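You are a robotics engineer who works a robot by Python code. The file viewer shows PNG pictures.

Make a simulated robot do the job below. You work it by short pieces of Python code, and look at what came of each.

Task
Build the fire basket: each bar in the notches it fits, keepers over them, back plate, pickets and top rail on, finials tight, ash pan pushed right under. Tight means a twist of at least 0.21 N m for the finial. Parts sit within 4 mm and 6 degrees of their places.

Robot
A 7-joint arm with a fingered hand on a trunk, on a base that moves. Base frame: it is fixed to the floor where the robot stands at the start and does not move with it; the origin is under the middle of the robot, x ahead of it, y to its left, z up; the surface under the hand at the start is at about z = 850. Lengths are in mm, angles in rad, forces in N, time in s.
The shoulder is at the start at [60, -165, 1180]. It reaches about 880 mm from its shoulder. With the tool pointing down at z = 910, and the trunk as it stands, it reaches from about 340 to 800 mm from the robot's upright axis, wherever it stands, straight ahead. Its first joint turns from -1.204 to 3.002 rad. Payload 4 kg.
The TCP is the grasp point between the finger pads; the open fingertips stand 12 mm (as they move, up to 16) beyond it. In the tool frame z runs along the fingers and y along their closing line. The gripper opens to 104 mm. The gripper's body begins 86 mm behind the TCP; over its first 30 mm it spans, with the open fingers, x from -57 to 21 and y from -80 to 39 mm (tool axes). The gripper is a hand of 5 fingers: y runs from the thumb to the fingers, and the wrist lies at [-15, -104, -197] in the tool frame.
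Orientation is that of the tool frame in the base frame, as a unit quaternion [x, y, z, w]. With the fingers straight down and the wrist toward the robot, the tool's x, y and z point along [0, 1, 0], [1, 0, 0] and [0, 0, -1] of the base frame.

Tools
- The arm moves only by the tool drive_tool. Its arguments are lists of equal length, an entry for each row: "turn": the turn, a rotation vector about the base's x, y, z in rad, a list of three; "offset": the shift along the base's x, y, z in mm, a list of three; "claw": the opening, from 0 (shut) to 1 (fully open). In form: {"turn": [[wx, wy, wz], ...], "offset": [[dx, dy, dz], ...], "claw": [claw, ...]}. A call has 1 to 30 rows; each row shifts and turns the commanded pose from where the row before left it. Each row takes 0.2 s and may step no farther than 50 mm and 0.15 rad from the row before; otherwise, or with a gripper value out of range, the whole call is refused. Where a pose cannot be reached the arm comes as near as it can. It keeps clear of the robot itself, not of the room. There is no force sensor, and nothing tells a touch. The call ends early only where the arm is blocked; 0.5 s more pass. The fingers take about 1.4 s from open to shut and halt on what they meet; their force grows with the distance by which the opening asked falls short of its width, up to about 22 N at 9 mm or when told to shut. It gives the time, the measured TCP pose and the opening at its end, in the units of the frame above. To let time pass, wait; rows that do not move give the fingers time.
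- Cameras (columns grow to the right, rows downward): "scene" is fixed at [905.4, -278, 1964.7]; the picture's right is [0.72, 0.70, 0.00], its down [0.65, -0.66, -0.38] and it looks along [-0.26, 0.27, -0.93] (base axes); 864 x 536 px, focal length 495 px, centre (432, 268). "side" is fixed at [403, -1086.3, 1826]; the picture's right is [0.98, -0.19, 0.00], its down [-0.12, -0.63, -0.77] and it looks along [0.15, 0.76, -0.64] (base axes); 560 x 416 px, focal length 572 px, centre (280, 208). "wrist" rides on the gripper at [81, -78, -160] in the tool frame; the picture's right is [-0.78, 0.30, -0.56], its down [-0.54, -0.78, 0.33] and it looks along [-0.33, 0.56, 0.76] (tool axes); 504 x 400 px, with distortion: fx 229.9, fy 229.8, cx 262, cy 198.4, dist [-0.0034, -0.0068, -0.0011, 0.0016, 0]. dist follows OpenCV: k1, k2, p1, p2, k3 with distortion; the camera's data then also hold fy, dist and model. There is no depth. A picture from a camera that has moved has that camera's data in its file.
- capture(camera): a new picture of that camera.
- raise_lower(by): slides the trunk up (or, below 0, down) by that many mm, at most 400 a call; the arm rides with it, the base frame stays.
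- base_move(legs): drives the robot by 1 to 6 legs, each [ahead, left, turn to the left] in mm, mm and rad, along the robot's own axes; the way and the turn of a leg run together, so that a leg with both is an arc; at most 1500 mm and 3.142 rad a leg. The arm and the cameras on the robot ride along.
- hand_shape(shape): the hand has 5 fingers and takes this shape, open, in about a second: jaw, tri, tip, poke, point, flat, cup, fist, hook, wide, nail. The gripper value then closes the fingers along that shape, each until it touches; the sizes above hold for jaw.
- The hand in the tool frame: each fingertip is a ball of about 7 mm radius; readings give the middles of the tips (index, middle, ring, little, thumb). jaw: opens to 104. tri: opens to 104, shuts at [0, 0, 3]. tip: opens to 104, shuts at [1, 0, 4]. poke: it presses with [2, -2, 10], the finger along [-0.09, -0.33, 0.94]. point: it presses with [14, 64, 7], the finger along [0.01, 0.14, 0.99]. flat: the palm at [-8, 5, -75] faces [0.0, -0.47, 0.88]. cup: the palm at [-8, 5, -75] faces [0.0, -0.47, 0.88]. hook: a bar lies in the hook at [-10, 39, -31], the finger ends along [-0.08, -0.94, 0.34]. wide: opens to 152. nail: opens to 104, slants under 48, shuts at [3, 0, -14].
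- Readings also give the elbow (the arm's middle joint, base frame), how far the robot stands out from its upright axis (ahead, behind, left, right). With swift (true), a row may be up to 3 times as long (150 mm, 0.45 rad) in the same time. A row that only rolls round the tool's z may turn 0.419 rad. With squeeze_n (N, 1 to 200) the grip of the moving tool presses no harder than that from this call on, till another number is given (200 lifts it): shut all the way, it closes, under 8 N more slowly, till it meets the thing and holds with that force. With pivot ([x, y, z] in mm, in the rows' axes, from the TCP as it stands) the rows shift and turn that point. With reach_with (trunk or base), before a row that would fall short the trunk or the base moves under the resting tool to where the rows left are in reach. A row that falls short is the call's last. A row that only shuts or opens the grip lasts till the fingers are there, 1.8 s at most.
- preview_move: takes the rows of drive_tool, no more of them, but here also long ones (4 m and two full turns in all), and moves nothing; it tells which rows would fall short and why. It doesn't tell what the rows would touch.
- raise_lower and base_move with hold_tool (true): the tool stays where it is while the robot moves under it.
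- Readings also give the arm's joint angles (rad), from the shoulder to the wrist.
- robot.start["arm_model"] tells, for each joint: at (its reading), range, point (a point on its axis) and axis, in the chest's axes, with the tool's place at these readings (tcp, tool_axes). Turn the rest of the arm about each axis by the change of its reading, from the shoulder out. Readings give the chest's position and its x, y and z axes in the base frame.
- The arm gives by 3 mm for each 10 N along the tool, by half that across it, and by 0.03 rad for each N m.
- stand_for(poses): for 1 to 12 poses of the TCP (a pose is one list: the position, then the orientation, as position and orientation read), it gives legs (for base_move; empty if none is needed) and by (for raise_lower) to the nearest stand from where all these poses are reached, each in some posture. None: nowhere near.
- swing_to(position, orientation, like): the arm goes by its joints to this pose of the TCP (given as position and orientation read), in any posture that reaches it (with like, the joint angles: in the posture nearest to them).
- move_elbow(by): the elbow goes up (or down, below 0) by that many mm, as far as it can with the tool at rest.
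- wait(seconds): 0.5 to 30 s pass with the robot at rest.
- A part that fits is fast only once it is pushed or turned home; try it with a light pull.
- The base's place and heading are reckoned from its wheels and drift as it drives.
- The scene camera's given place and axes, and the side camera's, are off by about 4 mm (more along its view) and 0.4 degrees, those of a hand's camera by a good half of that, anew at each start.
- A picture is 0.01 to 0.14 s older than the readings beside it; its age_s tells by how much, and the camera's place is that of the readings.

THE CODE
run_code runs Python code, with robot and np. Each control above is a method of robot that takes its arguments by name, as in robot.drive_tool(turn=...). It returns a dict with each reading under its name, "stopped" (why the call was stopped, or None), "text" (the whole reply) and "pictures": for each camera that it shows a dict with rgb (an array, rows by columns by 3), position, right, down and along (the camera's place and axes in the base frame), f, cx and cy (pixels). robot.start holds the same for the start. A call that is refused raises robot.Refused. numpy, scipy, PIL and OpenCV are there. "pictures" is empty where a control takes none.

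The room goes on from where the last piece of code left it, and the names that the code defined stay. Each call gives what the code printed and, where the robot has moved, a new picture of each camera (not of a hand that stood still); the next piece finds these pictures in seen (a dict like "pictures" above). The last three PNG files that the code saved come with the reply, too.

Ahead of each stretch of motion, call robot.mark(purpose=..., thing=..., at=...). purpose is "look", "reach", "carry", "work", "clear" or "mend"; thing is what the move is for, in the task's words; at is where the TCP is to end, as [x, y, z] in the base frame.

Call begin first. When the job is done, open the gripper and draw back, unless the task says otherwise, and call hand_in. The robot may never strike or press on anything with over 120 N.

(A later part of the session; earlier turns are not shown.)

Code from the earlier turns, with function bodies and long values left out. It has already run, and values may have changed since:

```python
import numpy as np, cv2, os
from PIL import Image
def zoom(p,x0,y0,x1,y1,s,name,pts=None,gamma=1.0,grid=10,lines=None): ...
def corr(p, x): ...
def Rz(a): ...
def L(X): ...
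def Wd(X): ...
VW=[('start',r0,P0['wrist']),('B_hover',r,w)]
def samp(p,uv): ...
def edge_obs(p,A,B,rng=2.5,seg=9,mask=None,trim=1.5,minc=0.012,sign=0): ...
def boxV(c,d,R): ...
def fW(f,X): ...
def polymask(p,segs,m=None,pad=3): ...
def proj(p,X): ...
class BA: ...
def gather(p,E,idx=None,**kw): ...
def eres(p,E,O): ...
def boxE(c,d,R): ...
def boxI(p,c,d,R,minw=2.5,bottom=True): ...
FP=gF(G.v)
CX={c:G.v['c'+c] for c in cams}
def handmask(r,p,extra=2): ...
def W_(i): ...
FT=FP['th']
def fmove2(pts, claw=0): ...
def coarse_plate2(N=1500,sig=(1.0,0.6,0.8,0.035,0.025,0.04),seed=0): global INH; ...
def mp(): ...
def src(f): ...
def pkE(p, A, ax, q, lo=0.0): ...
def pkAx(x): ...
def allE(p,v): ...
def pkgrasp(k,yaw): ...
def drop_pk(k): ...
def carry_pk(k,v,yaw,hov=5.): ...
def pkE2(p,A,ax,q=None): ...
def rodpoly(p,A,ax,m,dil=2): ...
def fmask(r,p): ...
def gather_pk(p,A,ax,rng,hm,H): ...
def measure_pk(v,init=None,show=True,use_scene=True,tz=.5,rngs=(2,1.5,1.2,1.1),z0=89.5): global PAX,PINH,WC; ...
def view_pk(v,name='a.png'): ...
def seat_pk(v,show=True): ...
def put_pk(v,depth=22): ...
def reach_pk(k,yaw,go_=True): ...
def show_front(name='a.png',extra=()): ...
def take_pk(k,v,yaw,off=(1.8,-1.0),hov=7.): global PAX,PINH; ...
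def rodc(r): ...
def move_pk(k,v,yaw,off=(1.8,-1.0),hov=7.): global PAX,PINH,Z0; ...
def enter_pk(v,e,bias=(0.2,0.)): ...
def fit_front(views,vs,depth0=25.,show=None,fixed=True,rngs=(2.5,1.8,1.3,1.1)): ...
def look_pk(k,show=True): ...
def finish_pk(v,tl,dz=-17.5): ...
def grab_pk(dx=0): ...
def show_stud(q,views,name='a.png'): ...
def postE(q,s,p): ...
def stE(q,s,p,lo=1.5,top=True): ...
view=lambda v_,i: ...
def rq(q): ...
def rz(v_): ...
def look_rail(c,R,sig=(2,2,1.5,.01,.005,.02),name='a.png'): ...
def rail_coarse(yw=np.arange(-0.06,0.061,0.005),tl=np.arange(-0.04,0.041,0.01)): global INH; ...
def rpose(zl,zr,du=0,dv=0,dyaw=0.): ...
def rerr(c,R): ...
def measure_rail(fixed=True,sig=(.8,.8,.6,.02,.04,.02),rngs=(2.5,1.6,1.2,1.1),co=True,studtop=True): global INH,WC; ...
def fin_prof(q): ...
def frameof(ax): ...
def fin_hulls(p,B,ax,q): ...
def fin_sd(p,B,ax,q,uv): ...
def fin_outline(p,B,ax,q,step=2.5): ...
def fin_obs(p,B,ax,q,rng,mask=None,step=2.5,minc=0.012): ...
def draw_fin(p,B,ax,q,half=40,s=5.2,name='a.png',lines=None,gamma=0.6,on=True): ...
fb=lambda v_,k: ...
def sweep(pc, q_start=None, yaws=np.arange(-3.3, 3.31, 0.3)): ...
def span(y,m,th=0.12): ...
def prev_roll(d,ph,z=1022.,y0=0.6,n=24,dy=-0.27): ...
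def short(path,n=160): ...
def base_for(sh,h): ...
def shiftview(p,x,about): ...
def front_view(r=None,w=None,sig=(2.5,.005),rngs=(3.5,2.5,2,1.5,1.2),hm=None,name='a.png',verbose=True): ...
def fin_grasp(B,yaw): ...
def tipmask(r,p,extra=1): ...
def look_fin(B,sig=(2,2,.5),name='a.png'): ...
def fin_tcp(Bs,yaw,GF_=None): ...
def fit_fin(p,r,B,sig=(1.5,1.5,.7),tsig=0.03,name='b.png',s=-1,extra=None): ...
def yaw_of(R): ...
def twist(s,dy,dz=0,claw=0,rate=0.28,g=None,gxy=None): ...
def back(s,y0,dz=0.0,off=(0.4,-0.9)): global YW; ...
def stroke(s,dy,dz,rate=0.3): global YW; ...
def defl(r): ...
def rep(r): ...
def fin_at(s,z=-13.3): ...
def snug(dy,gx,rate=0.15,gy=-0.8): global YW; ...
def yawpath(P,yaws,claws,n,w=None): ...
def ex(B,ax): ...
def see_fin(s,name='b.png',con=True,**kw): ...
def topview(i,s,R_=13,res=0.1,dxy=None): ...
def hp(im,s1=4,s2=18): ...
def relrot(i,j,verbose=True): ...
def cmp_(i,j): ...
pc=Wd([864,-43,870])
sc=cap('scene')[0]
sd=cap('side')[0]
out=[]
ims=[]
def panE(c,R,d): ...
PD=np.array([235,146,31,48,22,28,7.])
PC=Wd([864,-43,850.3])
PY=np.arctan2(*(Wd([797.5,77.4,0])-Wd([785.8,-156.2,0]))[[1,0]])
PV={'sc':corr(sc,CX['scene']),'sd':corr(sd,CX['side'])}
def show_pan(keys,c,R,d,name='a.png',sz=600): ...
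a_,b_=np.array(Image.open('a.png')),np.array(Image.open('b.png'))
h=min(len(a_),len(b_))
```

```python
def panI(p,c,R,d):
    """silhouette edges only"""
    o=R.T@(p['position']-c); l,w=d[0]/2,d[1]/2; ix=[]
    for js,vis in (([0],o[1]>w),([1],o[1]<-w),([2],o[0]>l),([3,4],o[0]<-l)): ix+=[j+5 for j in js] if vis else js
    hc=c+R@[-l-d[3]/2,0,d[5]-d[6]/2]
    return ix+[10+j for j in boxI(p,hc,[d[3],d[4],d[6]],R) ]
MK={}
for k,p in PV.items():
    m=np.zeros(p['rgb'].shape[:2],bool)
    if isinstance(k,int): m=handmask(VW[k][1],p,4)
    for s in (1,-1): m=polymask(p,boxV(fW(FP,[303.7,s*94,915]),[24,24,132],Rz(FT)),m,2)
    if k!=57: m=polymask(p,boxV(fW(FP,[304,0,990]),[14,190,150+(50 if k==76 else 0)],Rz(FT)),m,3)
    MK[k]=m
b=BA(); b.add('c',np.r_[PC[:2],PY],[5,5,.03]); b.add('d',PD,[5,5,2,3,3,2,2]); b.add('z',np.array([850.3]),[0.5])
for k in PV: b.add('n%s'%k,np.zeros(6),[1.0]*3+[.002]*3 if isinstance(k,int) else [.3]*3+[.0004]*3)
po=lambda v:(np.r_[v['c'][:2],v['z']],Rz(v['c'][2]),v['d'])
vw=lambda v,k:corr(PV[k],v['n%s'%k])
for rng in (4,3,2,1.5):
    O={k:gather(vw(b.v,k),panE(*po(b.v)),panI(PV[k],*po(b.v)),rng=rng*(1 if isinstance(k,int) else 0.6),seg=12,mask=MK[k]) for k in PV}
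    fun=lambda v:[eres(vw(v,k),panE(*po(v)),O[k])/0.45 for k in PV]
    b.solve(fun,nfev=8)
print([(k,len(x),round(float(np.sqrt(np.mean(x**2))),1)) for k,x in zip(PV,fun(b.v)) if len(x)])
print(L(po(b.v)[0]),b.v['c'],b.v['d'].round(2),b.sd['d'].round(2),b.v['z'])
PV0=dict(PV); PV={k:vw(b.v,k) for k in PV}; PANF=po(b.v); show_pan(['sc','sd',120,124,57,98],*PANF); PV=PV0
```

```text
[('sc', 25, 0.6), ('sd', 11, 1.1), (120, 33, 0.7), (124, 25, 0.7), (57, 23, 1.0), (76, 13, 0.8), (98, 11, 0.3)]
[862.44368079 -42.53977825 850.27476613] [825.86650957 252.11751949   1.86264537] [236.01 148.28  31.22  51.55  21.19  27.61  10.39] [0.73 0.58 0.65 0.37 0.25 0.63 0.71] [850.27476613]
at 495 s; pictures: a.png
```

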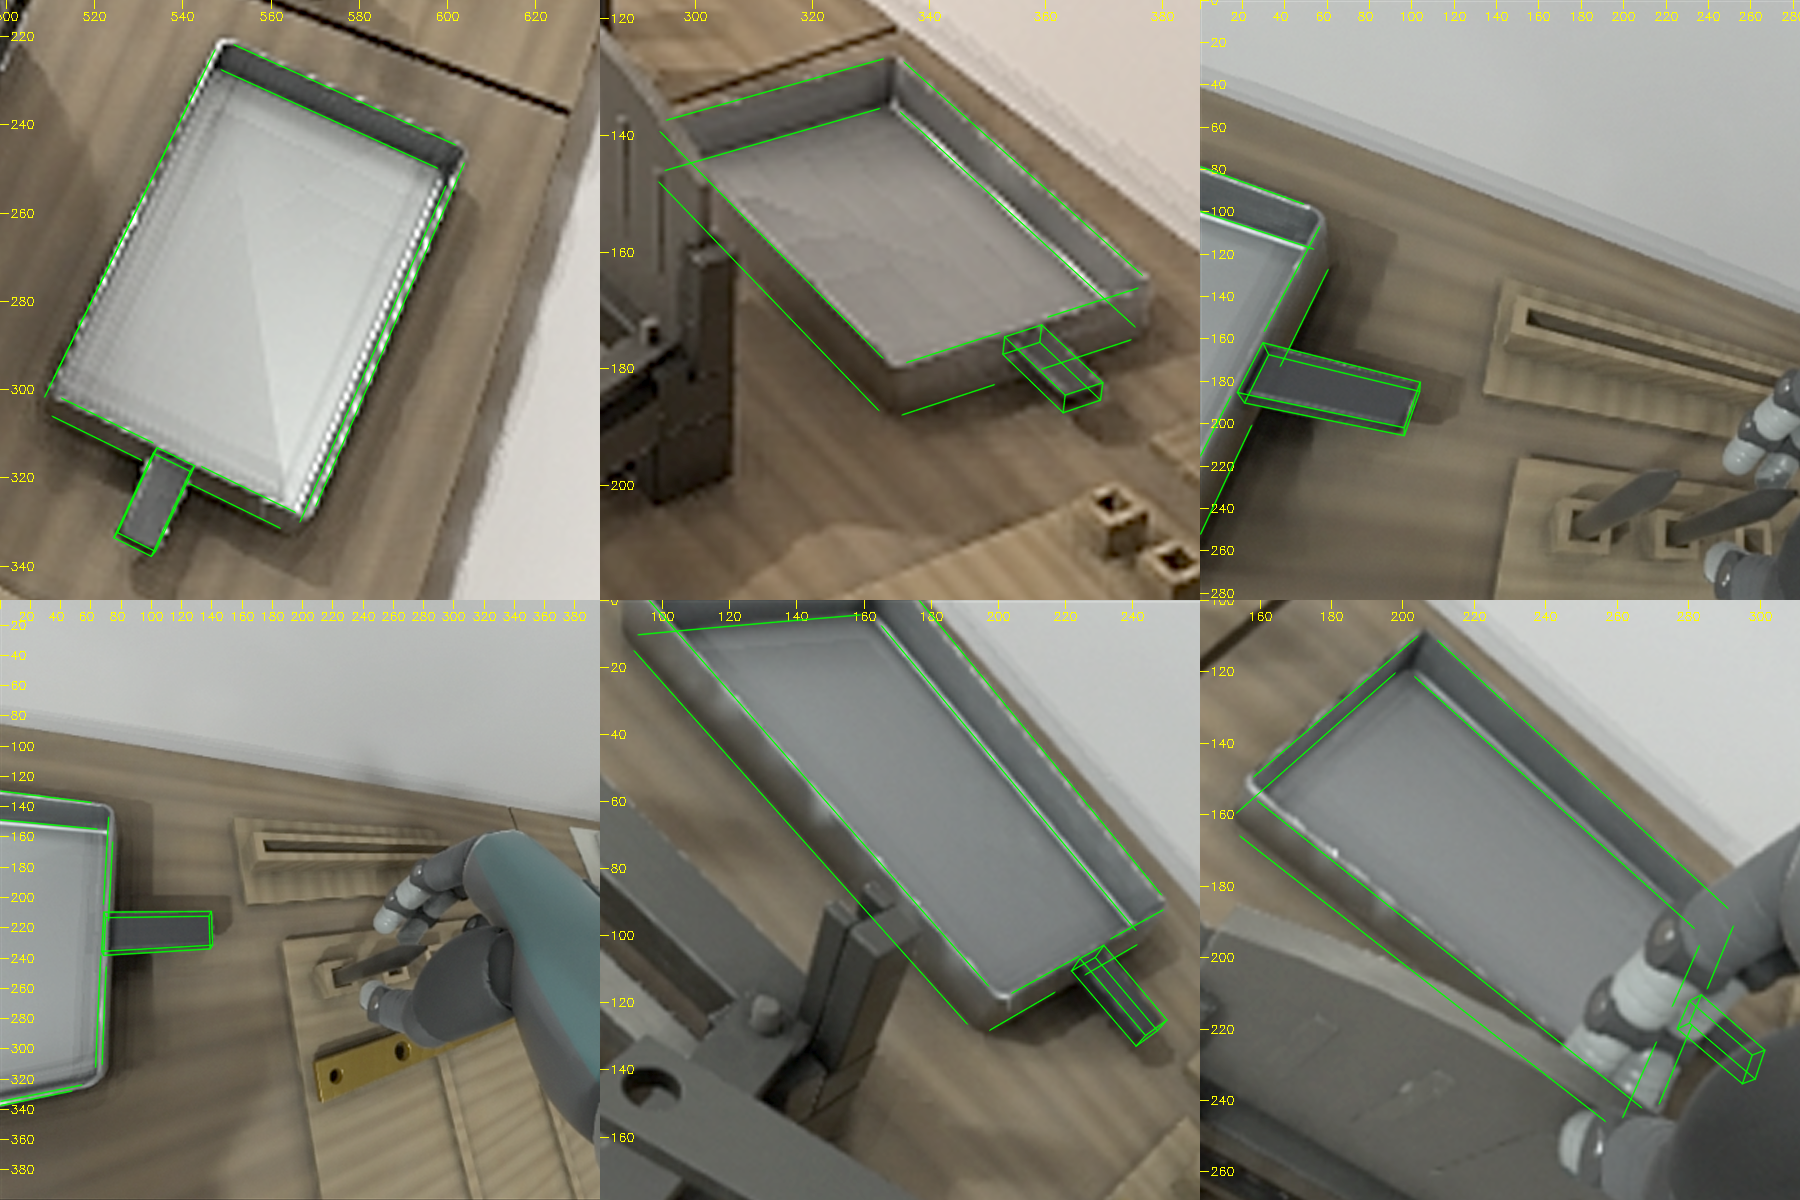

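```python
def vis_list(P,lo=0,hi=None,dmax=500):
    out=[]
    for i,(nm,r_,w) in enumerate(VW):
        if i<lo or (hi and i>hi) or not isinstance(w,dict) or 'dist' not in w: continue
        p=corr(w,CX['wrist']); dd=(P-p['position'])@p['along']
        if dd<50: continue
        u,v=proj(p,P)[0]
        if not(10<u<494 and 10<v<390): continue
        try:
            if handmask(r_,p)[int(v),int(u)]: continue
        except: pass
        o=Rz(FT).T@(p['position']-fW(FP,[0,0,0])); d=np.linalg.norm(P-p['position'])
        if d<dmax: out.append((i,nm,round(d),np.round(o).astype(int).tolist(),round(u),round(v)))
    return out
for s in (1,-1):
    print(s); l=vis_list(fW(FP,[30,s*77,858]),dmax=400); print(l[:70])
```

```text
1
[(16, 'm', 245, [30, 82, 1103], 104, 298), (17, 'm', 239, [30, 83, 1097], 101, 303), (18, 'm', 241, [28, 82, 1099], 102, 301), (19, 'm', 226, [28, 82, 1084], 103, 300), (25, 'm', 248, [90, 81, 1099], 48, 385), (26, 'm', 246, [90, 81, 1096], 43, 386), (30, 'm', 248, [0, 81, 1104], 126, 266), (31, 'm', 236, [1, 78, 1092], 124, 264), (32, 'm', 234, [-2, 79, 1090], 126, 261), (34, 'm', 251, [-30, 83, 1102], 143, 235), (35, 'm', 238, [-29, 83, 1089], 145, 232), (37, 'm', 246, [63, 83, 1101], 76, 340), (38, 'm', 241, [60, 82, 1097], 75, 336), (39, 'm', 233, [59, 82, 1089], 75, 337), (58, 'k', 262, [53, 66, 1119], 67, 281), (59, 'k', 259, [55, 63, 1115], 68, 275), (60, 'k', 259, [55, 63, 1115], 68, 275), (61, 'k', 259, [55, 63, 1115], 68, 275), (62, 'k', 256, [50, 64, 1113], 66, 281), (63, 'k', 252, [50, 69, 1109], 63, 284), (64, 'k', 250, [49, 65, 1107], 64, 280), (65, 'k', 247, [48, 66, 1104], 66, 282), (66, 'k', 235, [50, 67, 1092], 61, 281), (67, 'kc', 272, [47, 67, 1129], 68, 284), (103, 'pkh', 355, [-82, 185, 1177], 222, 249), (104, 'pkh', 355, [-82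, 185, 1177], 222, 249), (105, 'pkh', 355, [-82, 185, 1177], 222, 249), (106, 'pkh', 353, [-77, 183, 1177], 219, 252), (107, 'pkh', 353, [-77, 183, 1177], 219, 252), (108, 'pkv', 343, [-77, 183, 1166], 223, 251), (109, 'pkv', 333, [-78, 185, 1154], 227, 250), (110, 'pks', 331, [-78, 183, 1152], 227, 248), (113, 'pkh', 344, [-77, 134, 1180], 190, 236), (114, 'pkv', 330, [-75, 134, 1166], 192, 236), (115, 'pks', 316, [-77, 136, 1149], 198, 232), (117, 'pkh', 334, [-64, 90, 1178], 145, 224), (118, 'pkv', 320, [-65, 90, 1164], 148, 220), (119, 'pks', 304, [-66, 91, 1146], 151, 216), (121, 'pkh', 331, [-37, 52, 1181], 84, 234), (122, 'pkv', 318, [-39, 53, 1168], 85, 230), (123, 'pks', 300, [-39, 52, 1149], 84, 226), (130, 'railh', 352, [-76, 87, 1193], 152, 219), (131, 'railh', 338, [-77, 89, 1178], 152, 215), (132, 'railh', 332, [-78, 89, 1171], 153, 213), (133, 'railh', 326, [-78, 87, 1165], 153, 211), (134, 'railh', 314, [-78, 87, 1153], 158, 208), (135, 'railup', 388, [-77, 86, 1231], 145, 223), (165, 'fv', 374, [-103, 116, 1205], 202, 327), (166, 'fv', 363, [-104, 115, 1194], 206, 327), (167, 'fv', 360, [-104, 115, 1190], 207, 328), (168, 'fv', 350, [-84, 85, 1189], 187, 335), (169, 'fv', 359, [-104, 117, 1189], 209, 329), (170, 'fv', 350, [-85, 86, 1189], 189, 336), (171, 'fv', 358, [-103, 117, 1188], 209, 330), (172, 'fv', 347, [-84, 84, 1186], 188, 336), (173, 'fv', 357, [-105, 118, 1186], 210, 330), (174, 'fin', 346, [-85, 86, 1184], 190, 336), (175, 'fv', 355, [-105, 118, 1184], 211, 329), (176, 'fin', 347, [114, 163, 1183], 161, 212), (177, 'fin', 340, [108, 142, 1182], 140, 218), (178, 'fin', 340, [111, 136, 1183], 144, 220), (179, 'fin', 340, [111, 136, 1183], 144, 220), (180, 'fin', 333, [99, 103, 1183], 132, 237), (181, 'fin', 331, [89, 88, 1183], 127, 249), (182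, 'fin', 328, [77, 76, 1183], 123, 259), (183, 'fin', 328, [77, 74, 1182], 123, 259)]
-1
[(16, 'm', 292, [30, 82, 1103], 251, 354), (17, 'm', 288, [30, 83, 1097], 255, 352), (18, 'm', 289, [28, 82, 1099], 253, 354), (19, 'm', 276, [28, 82, 1084], 261, 356), (30, 'm', 294, [0, 81, 1104], 260, 325), (31, 'm', 282, [1, 78, 1092], 264, 326), (32, 'm', 281, [-2, 79, 1090], 266, 324), (34, 'm', 297, [-30, 83, 1102], 266, 296), (35, 'm', 287, [-29, 83, 1089], 272, 296), (37, 'm', 293, [63, 83, 1101], 241, 389), (43, 'k', 322, [213, -23, 1118], 264, 352), (44, 'k', 322, [213, -23, 1118], 264, 352), (45, 'k', 320, [208, -20, 1117], 264, 361), (46, 'k', 320, [208, -20, 1117], 264, 361), (47, 'k', 321, [211, -20, 1117], 264, 358), (48, 'k', 317, [213, -20, 1111], 267, 358), (49, 'k', 312, [212, -21, 1105], 270, 358), (50, 'k', 311, [211, -21, 1105], 270, 359), (51, 'k', 311, [212, -22, 1105], 268, 361), (52, 'k', 305, [210, -23, 1098], 277, 362), (53, 'kc', 332, [210, -23, 1132], 260, 356), (121, 'pkh', 355, [-37, 52, 1181], 212, 245), (122, 'pkv', 343, [-39, 53, 1168], 216, 242), (123, 'pks', 326, [-39, 52, 1149], 222, 240), (125, 'pkh', 333, [-11, 9, 1177], 173, 246), (126, 'pkv', 322, [-12, 9, 1165], 175, 243), (127, 'pks', 303, [-13, 8, 1146], 179, 240), (140, 'fv', 373, [-104, -114, 1204], 171, 209), (141, 'fv', 366, [-103, -116, 1196], 171, 207), (142, 'fv', 361, [-103, -116, 1191], 172, 205), (143, 'fv', 360, [-105, -116, 1189], 172, 205), (144, 'fv', 375, [-110, -186, 1188], 207, 208), (145, 'fv', 375, [-110, -186, 1188], 207, 208), (146, 'fv', 362, [-109, -124, 1190], 180, 206), (147, 'fv', 363, [-109, -127, 1189], 179, 205), (148, 'fv', 377, [-108, -191, 1189], 212, 210), (149, 'fv', 361, [-108, -126, 1189], 179, 205), (150, 'fv', 375, [-107, -190, 1188], 211, 209), (151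, 'fv', 360, [-108, -126, 1187], 179, 206), (152, 'fv', 374, [-108, -189, 1187], 212, 210), (153, 'fv', 358, [-109, -126, 1185], 180, 204), (155, 'fv', 380, [-42, -258, 1184], 238, 241), (156, 'fin', 380, [-42, -258, 1184], 238, 241), (157, 'fin', 382, [-47, -260, 1184], 242, 242), (158, 'fin', 383, [-48, -259, 1186], 242, 242), (159, 'fin', 383, [-79, -242, 1186], 236, 230), (160, 'fin', 379, [-102, -212, 1187], 226, 222), (177, 'fin', 399, [108, 142, 1182], 87, 117), (178, 'fin', 397, [111, 136, 1183], 90, 119), (179, 'fin', 397, [111, 136, 1183], 91, 120), (180, 'fin', 378, [99, 103, 1183], 33, 143), (184, 'fin', 333, [99, -104, 1182], 155, 329), (185, 'fin', 333, [99, -104, 1183], 155, 329), (186, 'fin', 339, [112, -134, 1182], 176, 335), (187, 'fin', 343, [113, -152, 1182], 186, 336), (188, 'fin', 346, [112, -169, 1182], 197, 334), (189, 'fin', 347, [112, -172, 1182], 198, 335)]
at 495 s; pictures: none, as the robot has not moved
```

```python
ims=[]
for i in (19,35,32,39):
    zoom(W_(i),0,120,330,400,2.7,'a.png',gamma=0.5,grid=20); ims.append(np.array(Image.open('a.png')))
Image.fromarray(np.vstack([np.hstack(ims[:2]),np.hstack(ims[2:])])).save('a.png')
print([ (i,nm) for i,(nm,_,_) in enumerate(VW[:16])]); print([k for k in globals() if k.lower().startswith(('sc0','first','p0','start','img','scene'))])
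ps=robot.start['pictures']; zoom(corr(ps['scene'],CX['scene']),320,110,520,300,6,'b.png',gamma=0.55,grid=20)
```

```text
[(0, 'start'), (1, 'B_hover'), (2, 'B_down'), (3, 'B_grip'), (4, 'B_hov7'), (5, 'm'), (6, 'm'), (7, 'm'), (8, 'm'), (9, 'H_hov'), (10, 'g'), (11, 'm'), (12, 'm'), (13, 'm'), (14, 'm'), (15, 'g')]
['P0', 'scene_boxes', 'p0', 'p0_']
at 495 s; pictures: a.png, b.png
```

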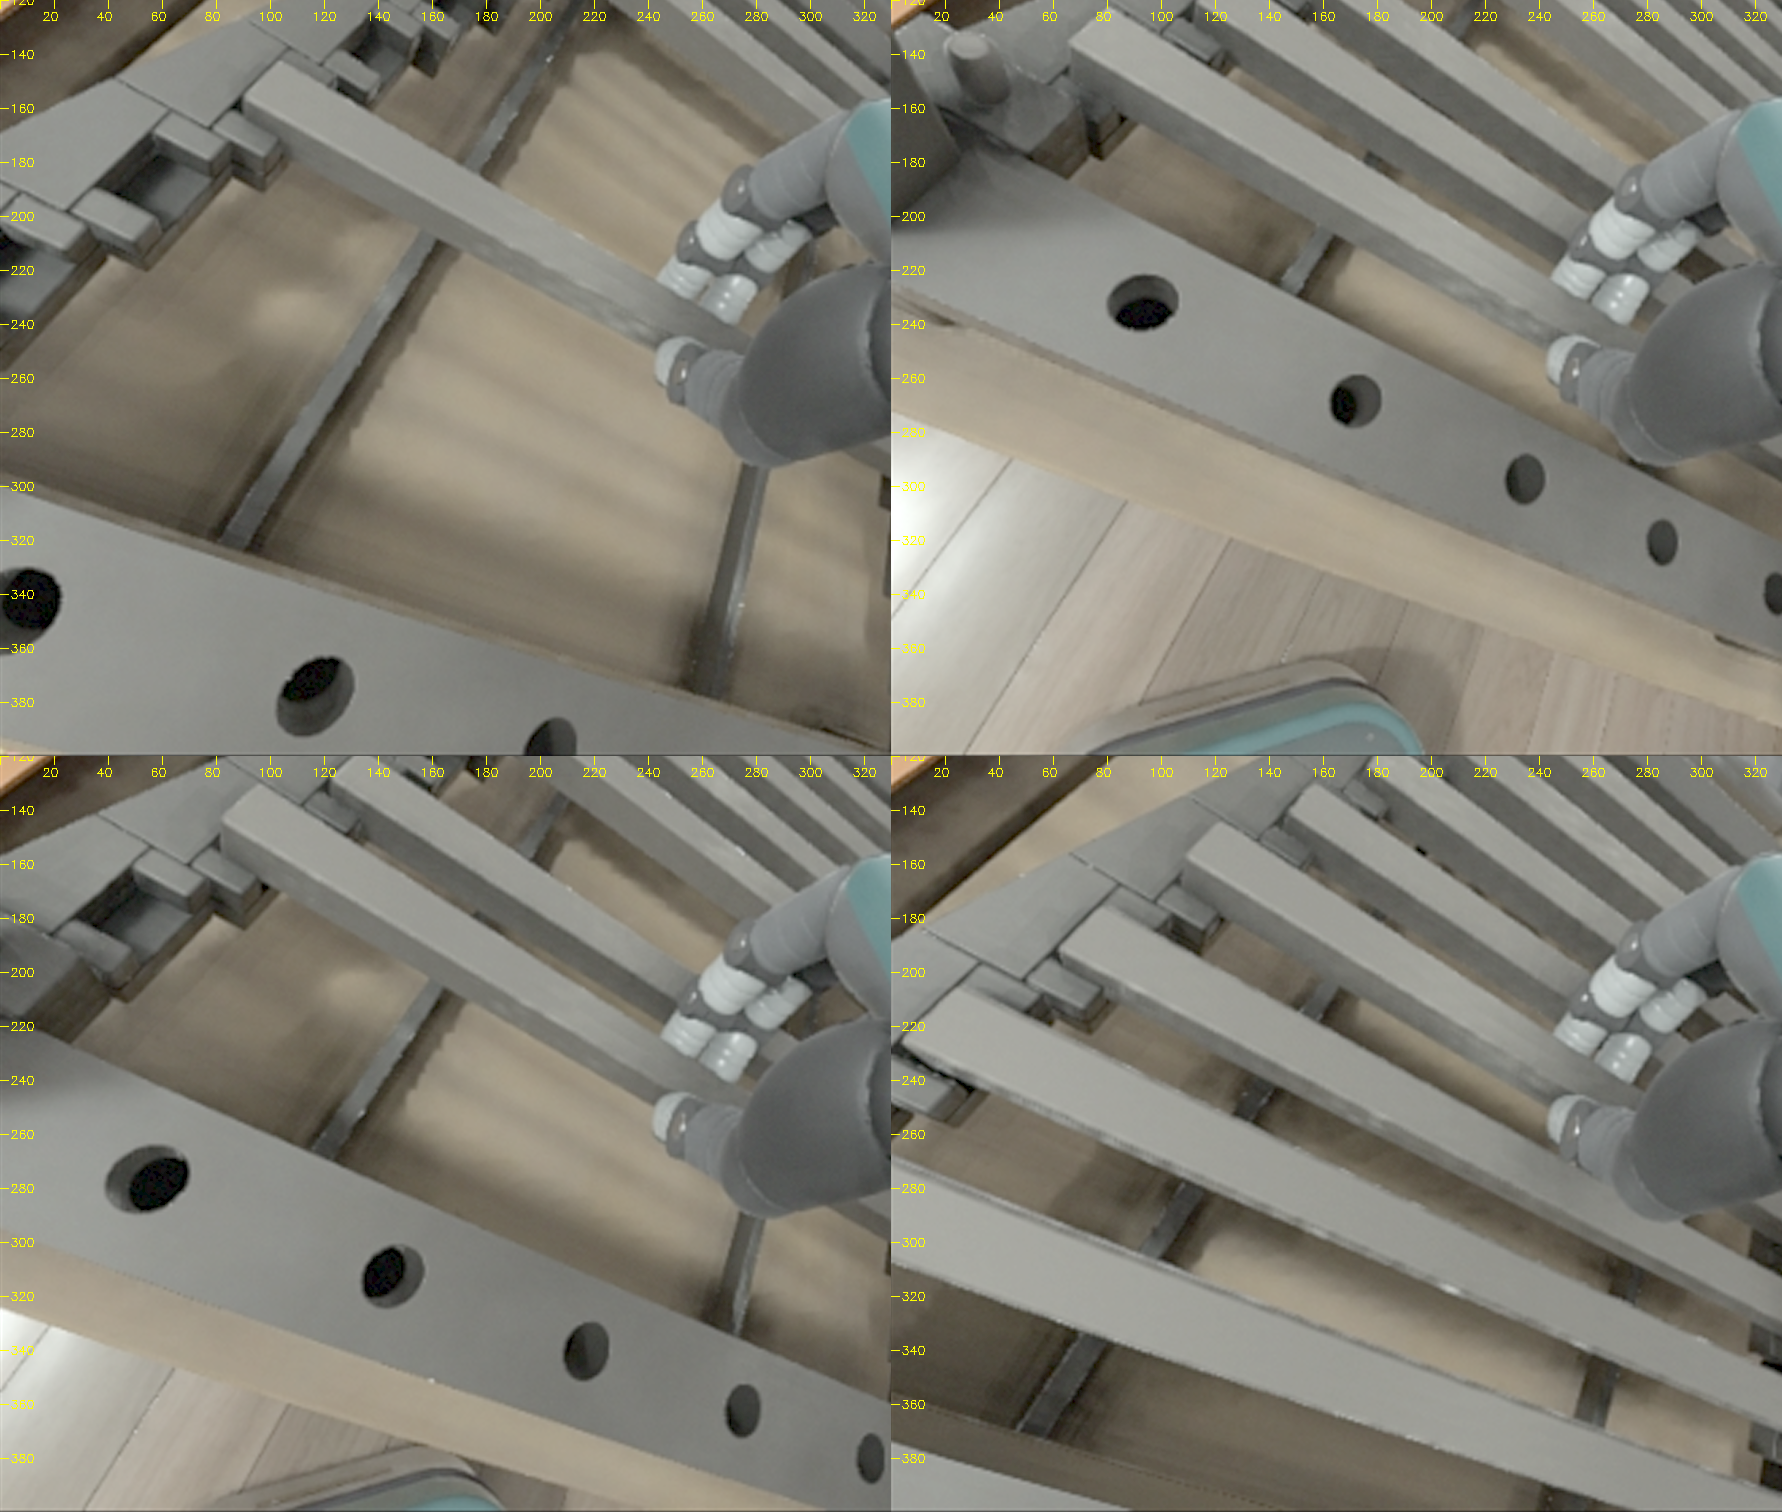

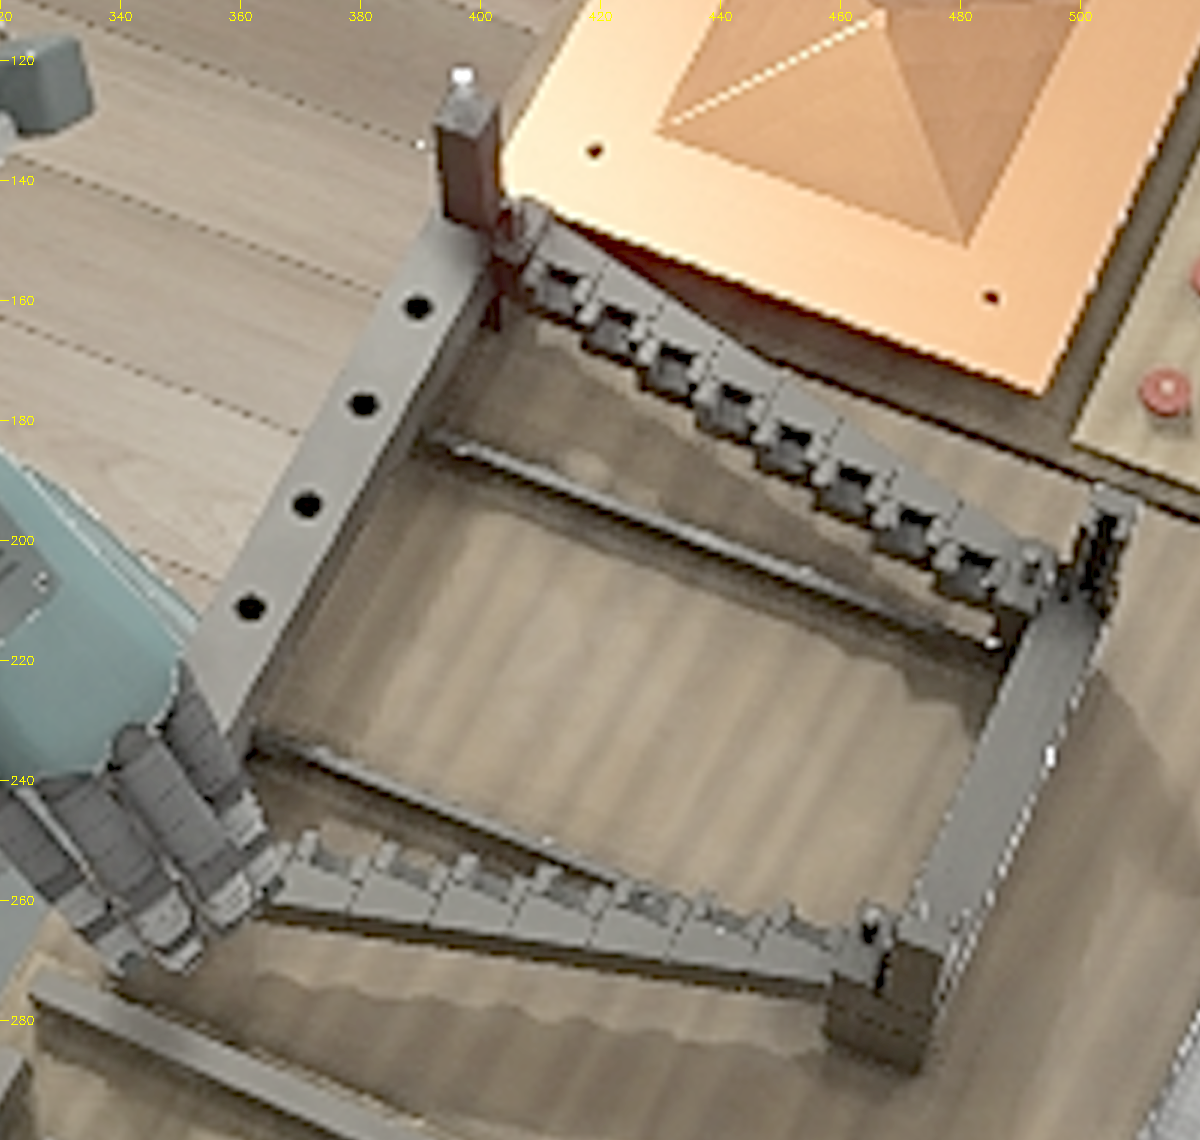

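```python
def guideE(g,u0=22,u1=275):
    vi,wd,h,v0=g; E=[]
    for s in (1,-1):
        for v_,z_ in ((vi,h),(vi+wd,h),(vi,0),(vi+wd,0)): E.append([fW(FP,[u0,s*v_+v0,850.3+z_]),fW(FP,[u1,s*v_+v0,850.3+z_])])
    return np.array(E)
G0=[76,6,8,0]
ims=[]
for i,(x0,y0) in ((19,(70,200)),(19,(200,270)),(28,(20,270)),(28,(220,270)),(14,(30,270)),(8,(30,270))):
    zoom(W_(i),x0,y0,x0+120,y0+120,5,'a.png',gamma=0.5,grid=20,lines=list(guideE(G0))); ims.append(np.array(Image.open('a.png')))
Image.fromarray(np.vstack([np.hstack(ims[:3]),np.hstack(ims[3:])])).save('a.png')
ims=[]
for i,(x0,y0) in ((19,(70,200)),(19,(200,270)),(28,(20,270)),(28,(220,270)),(14,(30,270)),(8,(30,270))):
    zoom(W_(i),x0,y0,x0+120,y0+120,5,'b.png',gamma=0.5,grid=20); ims.append(np.array(Image.open('b.png')))
Image.fromarray(np.vstack([np.hstack(ims[:3]),np.hstack(ims[3:])])).save('b.png')
```

```text
at 495 s; pictures: a.png, b.png
```

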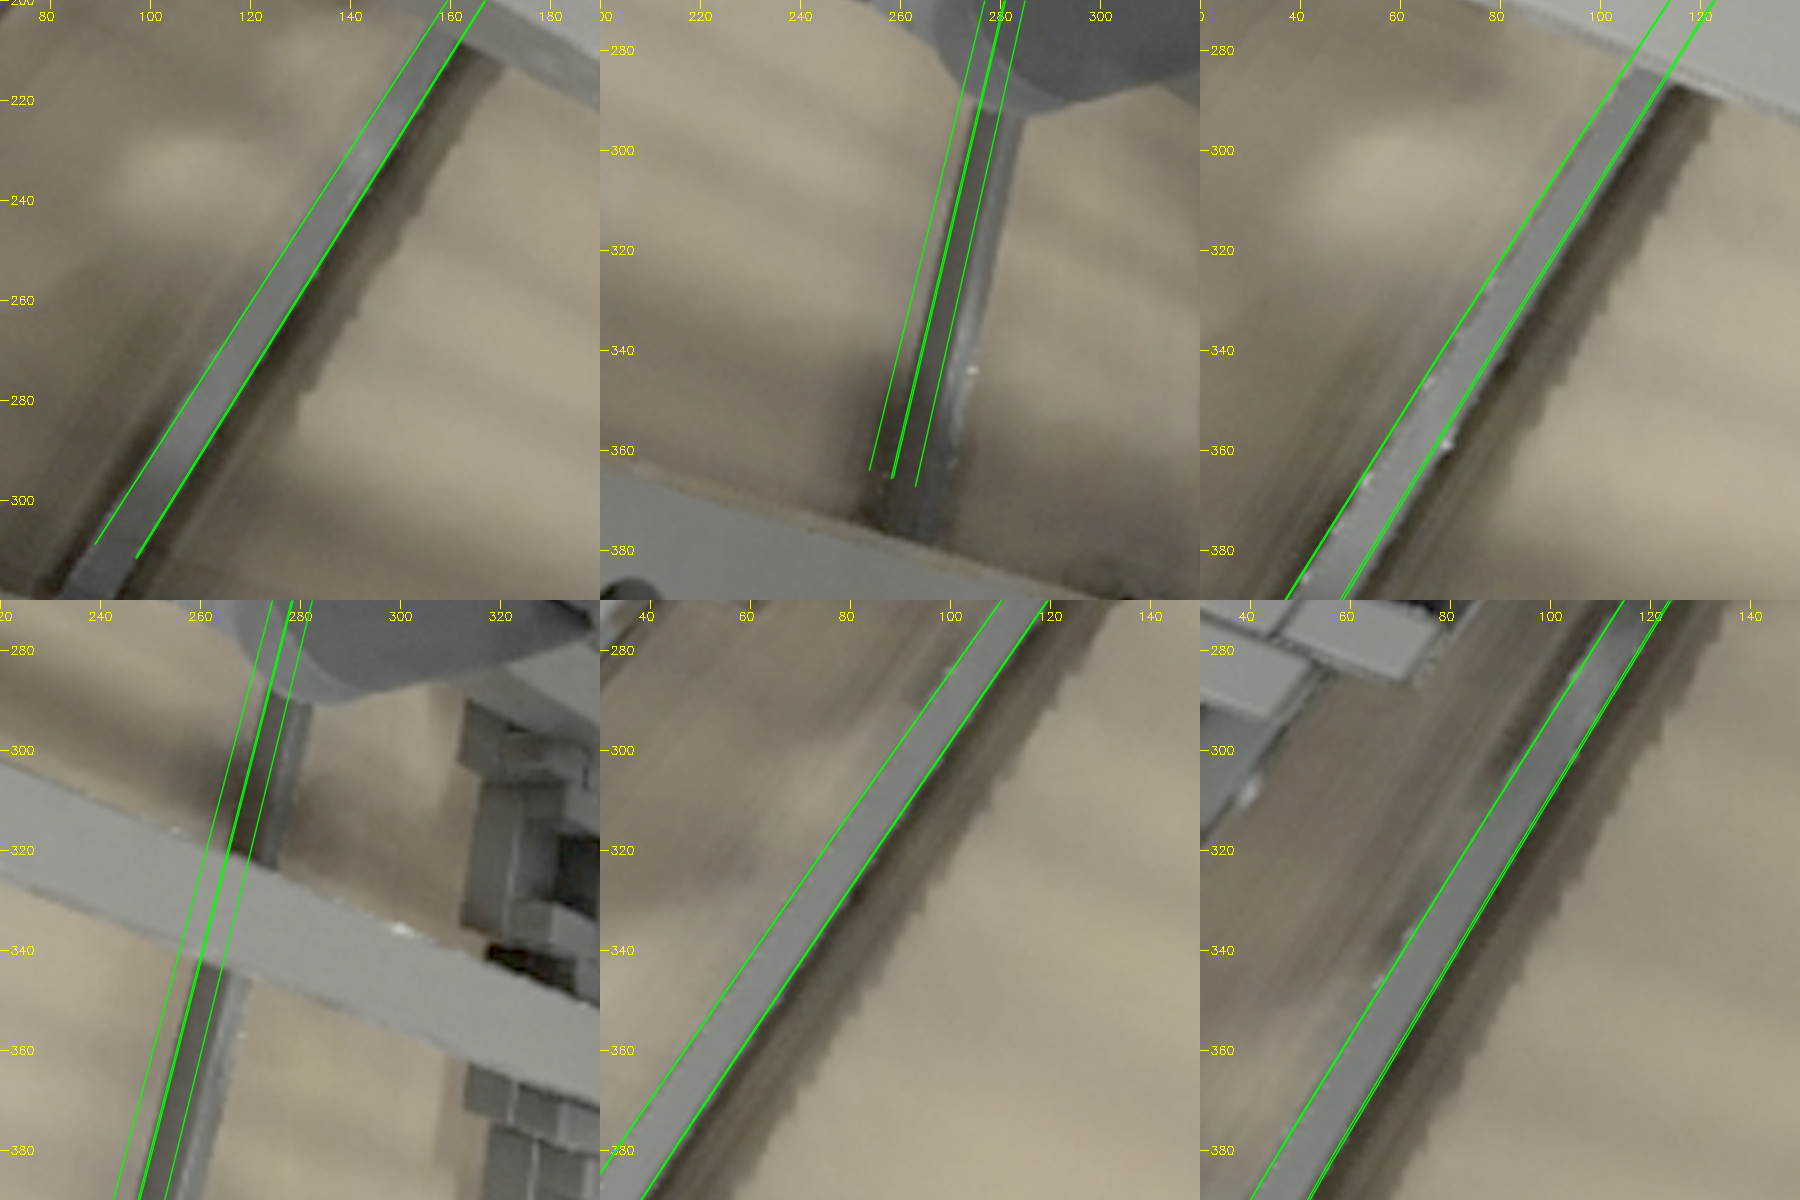

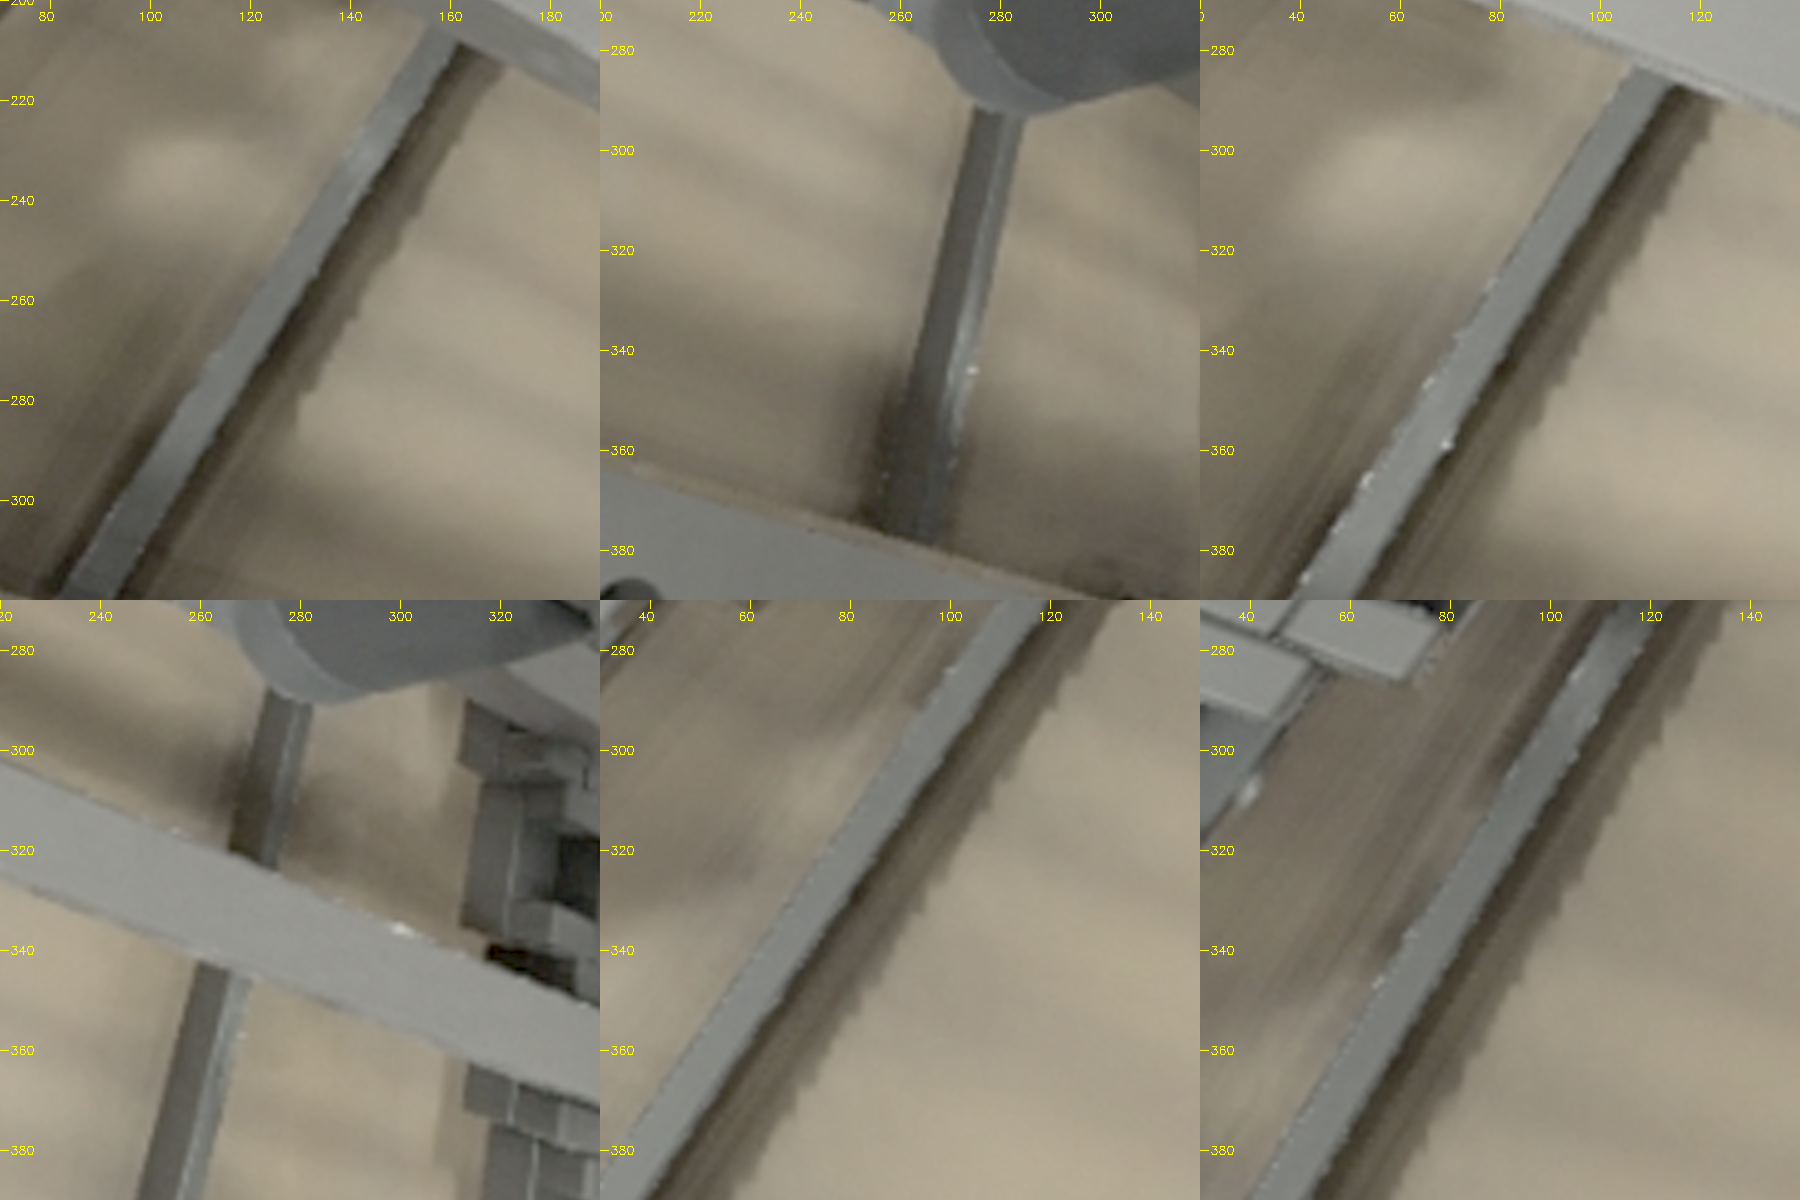

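```python
def guideE(g,u0=18,u1=275):
    vi,wd,zb,zt,v0=g; E=[]
    for s in (1,-1):
        for v_,z_ in ((vi,zt),(vi+wd,zt),(vi,zb),(vi+wd,zb)): E.append([fW(FP,[u0,s*v_+v0,850.3+z_]),fW(FP,[u1,s*v_+v0,850.3+z_])])
    return np.array(E)
G0=np.array([76.3,6,6,16,0])
def show_g(lst,G,name='a.png',on=True,half=40):
    ims=[]
    for p,P in lst:
        u,v=proj(p,fW(FP,P))[0]; hf=half if 'dist' in p else half/2.5
        zoom(p,u-hf,v-hf,u+hf,v+hf,450.5/(2*hf),name,gamma=0.4,grid=20,lines=[x for x in guideE(G)] if on else None); ims.append(np.array(Image.open(name))[:450,:450])
    n=len(ims)//2; Image.fromarray(np.vstack([np.hstack(ims[:n]),np.hstack(ims[n:])])).save(name)
lst=[(W_(19),[45,-79,860]),(W_(184),[70,-79,860]),(W_(187),[90,-79,860]),(W_(176),[70,79,860]),(W_(125),[120,79,860]),(corr(ps['scene'],CX['scene']),[50,79,860]),(corr(ps['scene'],CX['scene']),[50,-79,860]),(corr(ps['side'],CX['side']),[50,0,860])]
show_g(lst,G0); show_g(lst,G0,'b.png',False)
```

```text
at 495 s; pictures: a.png, b.png
```

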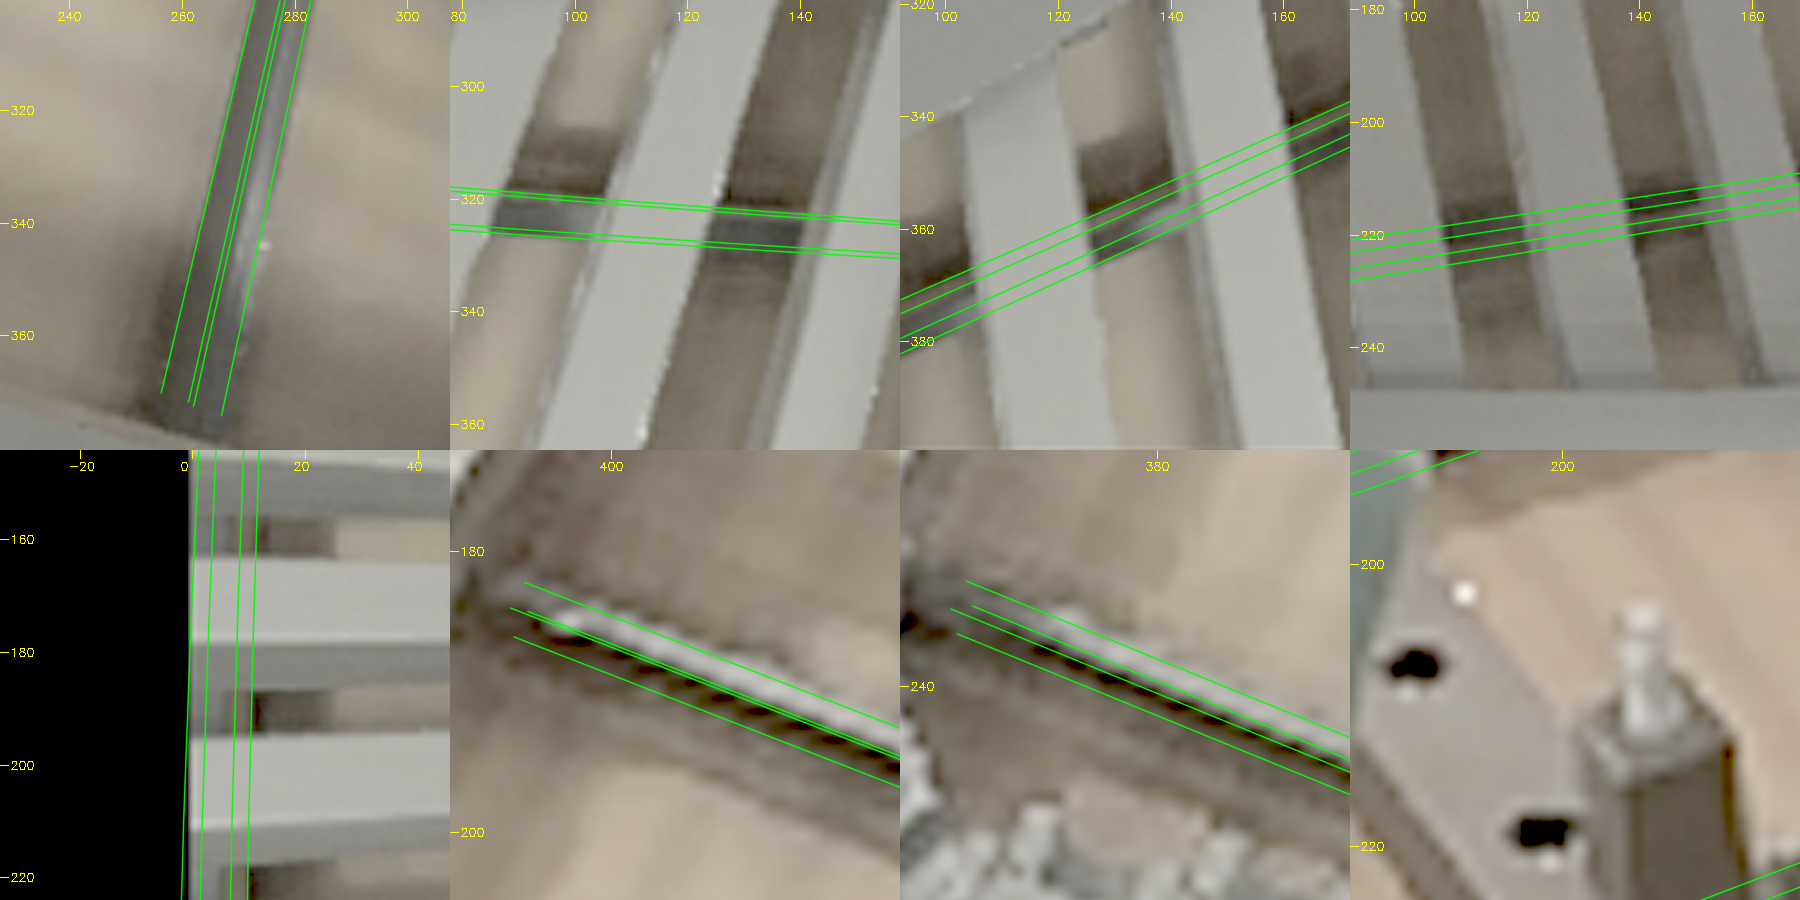

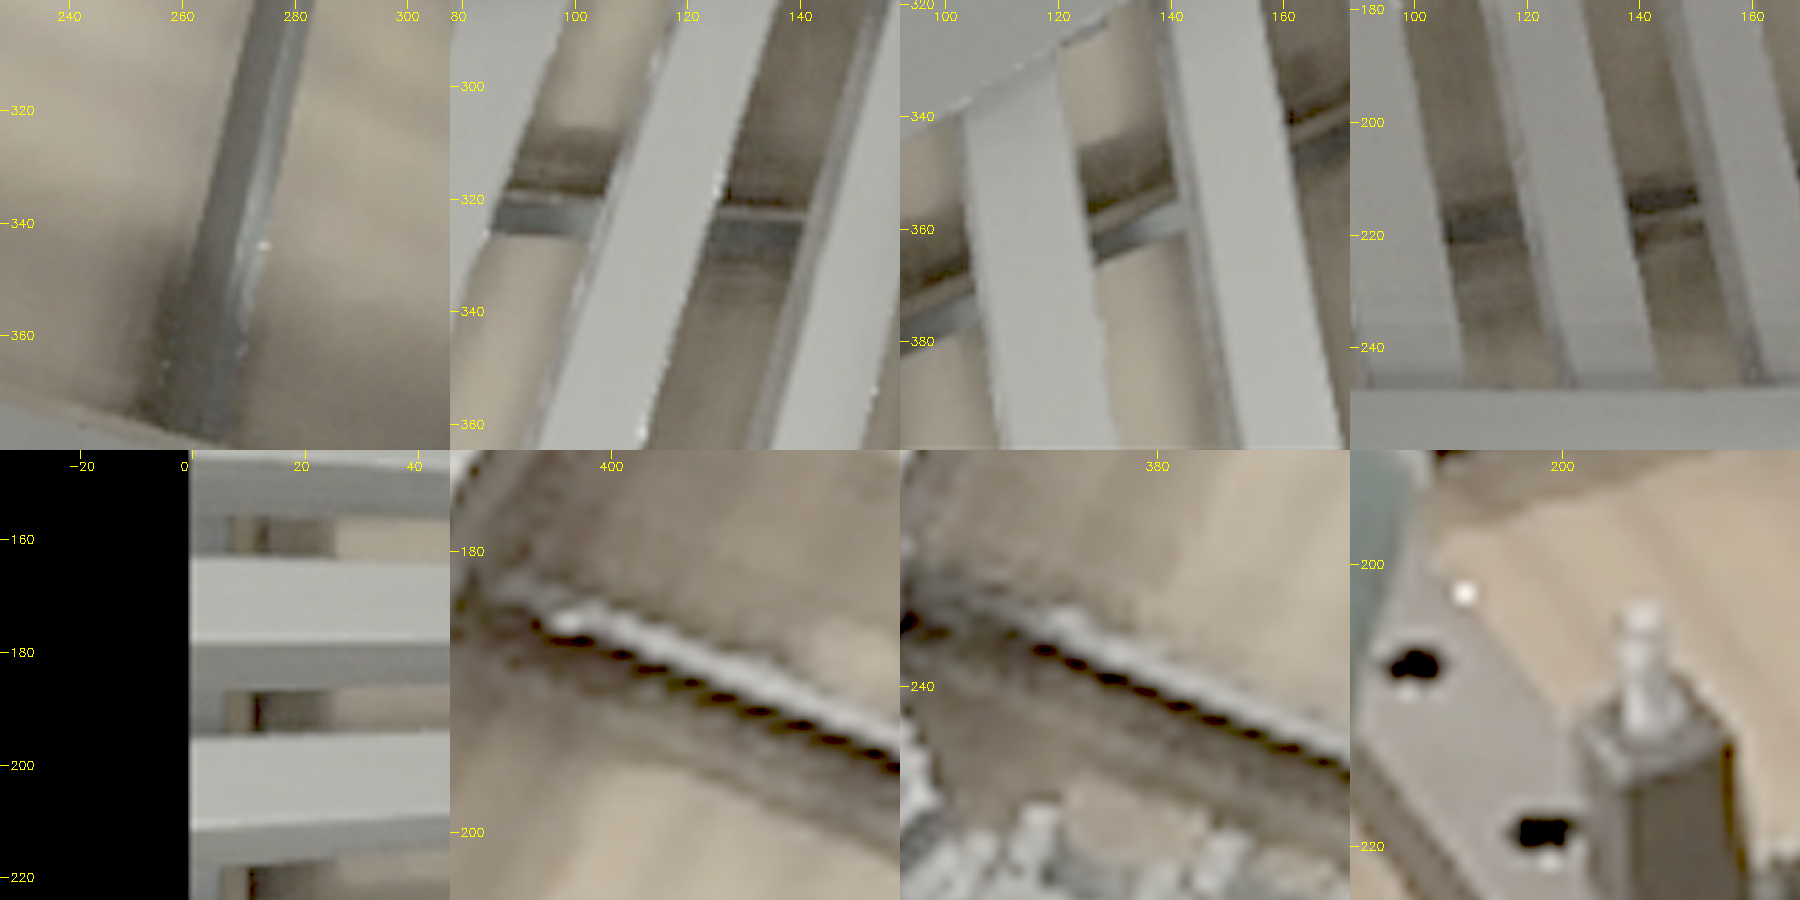

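```python
RV={}
for i in (176,180,183,184,186,187,189):
    RV[i]=front_view(VW[i][1],VW[i][2],sig=(1.0,.003),rngs=(2.5,2,1.5,1.2),name=None,verbose=True)[0]
def vprofile(p,s,z,us,rng=(60,98)):
    vs=np.arange(rng[0],rng[1],0.2); P=np.array([[fW(FP,[u,s*v,z]) for v in vs] for u in us]); uv=proj(p,P.reshape(-1,3)).reshape(len(us),len(vs),2)
    return vs,samp(p,uv)
ims=[]
for i,s in ((176,1),(180,1),(183,1),(184,-1),(186,-1),(189,-1)):
    vs,im=vprofile(RV[i],s,866,np.arange(10,200,0.25)); im=(255*np.clip(im/ (im.max() if im.max()>1.5 else 1),0,1)**0.45).astype(np.uint8) if im.max()>1.5 else (255*np.clip(im,0,1)**0.45).astype(np.uint8)
    im=np.ascontiguousarray(im[::-1])
    for v in (70,76,82,88): cv2.line(im,(int((v-60)/0.2),0),(int((v-60)/0.2),12),(255,255,0),1); cv2.line(im,(int((v-60)/0.2),380),(int((v-60)/0.2),392),(255,255,0),1); cv2.line(im,(int((v-60)/0.2),500),(int((v-60)/0.2),512),(255,255,0),1)
    ims.append(im)
Image.fromarray(np.hstack(ims)).resize((1710,1140)).save('a.png')
```

```text
n [31, 0, 35, 73] rms [0.9, 0.4, 0.9] view [-0.19 -0.18 -0.36] [1.8 1.3 0.7] odo [ 7.656e-01 -4.480e-02 -4.000e-04] rail [-5.699e-01 -1.873e-01  4.000e-04]
true-read [ 0.99 -0.41  0.42] [-2.1  0.9 -0.4]
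n [38, 0, 26, 80] rms [0.3, 0.4, 0.8] view [ 0.68 -0.47 -1.35] [2.3 0.5 2.2] odo [ 0.5234 -0.0474 -0.0012] rail [-5.477e-01 -4.000e-04  1.000e-03]
true-read [ 0.58 -0.48  1.66] [-2.9  1.3 -1.7]
n [30, 0, 35, 59] rms [0.4, 0.7, 0.8] view [ 0.65 -0.47 -0.92] [1.6 0.8 1.8] odo [-0.0495 -0.1358 -0.0017] rail [-2.799e-01  1.000e-04  5.000e-04]
true-read [-0.34 -0.38  1.33] [-1.5  1.9 -2.4]
n [31, 0, 42, 28] rms [0.3, 0.7, 0.6] view [ 0.28 -0.18 -0.51] [-0.8  1.6 -0.1] odo [ 0.0978  0.1239 -0.002 ] rail [-0.5609  0.     -0.0007]
true-read [-0.17  0.19  0.74] [-0.4  1.5 -2.8]
n [32, 0, 31, 29] rms [0.3, 0.8, 0.4] view [ 0.11 -0.35 -0.42] [0.3 1.5 0.5] odo [ 0.465  -0.2357 -0.002 ] rail [-0.4414 -0.1197 -0.0006]
true-read [ 0.48 -0.45  0.66] [-1.   1.  -2.7]
n [33, 0, 18, 31] rms [0.4, 0.6, 0.4] view [ 0.09 -0.15 -0.38] [-0.   1.6 -0.3] odo [ 0.3152  0.033  -0.0008] rail [-4.469e-01  1.000e-04 -5.000e-04]
true-read [0.21 0.05 0.56] [-0.2  1.5 -1.1]
n [29, 0, 13, 26] rms [0.2, 0.7, 0.4] view [ 0.06 -0.01 -0.44] [-0.5  1.2  0.3] odo [ 0.3961  0.2853 -0.0018] rail [-3.923e-01  1.000e-04 -3.000e-04]
true-read [0.41 0.55 0.47] [ 0.2  1.  -2.7]
at 495 s; pictures: a.png
```

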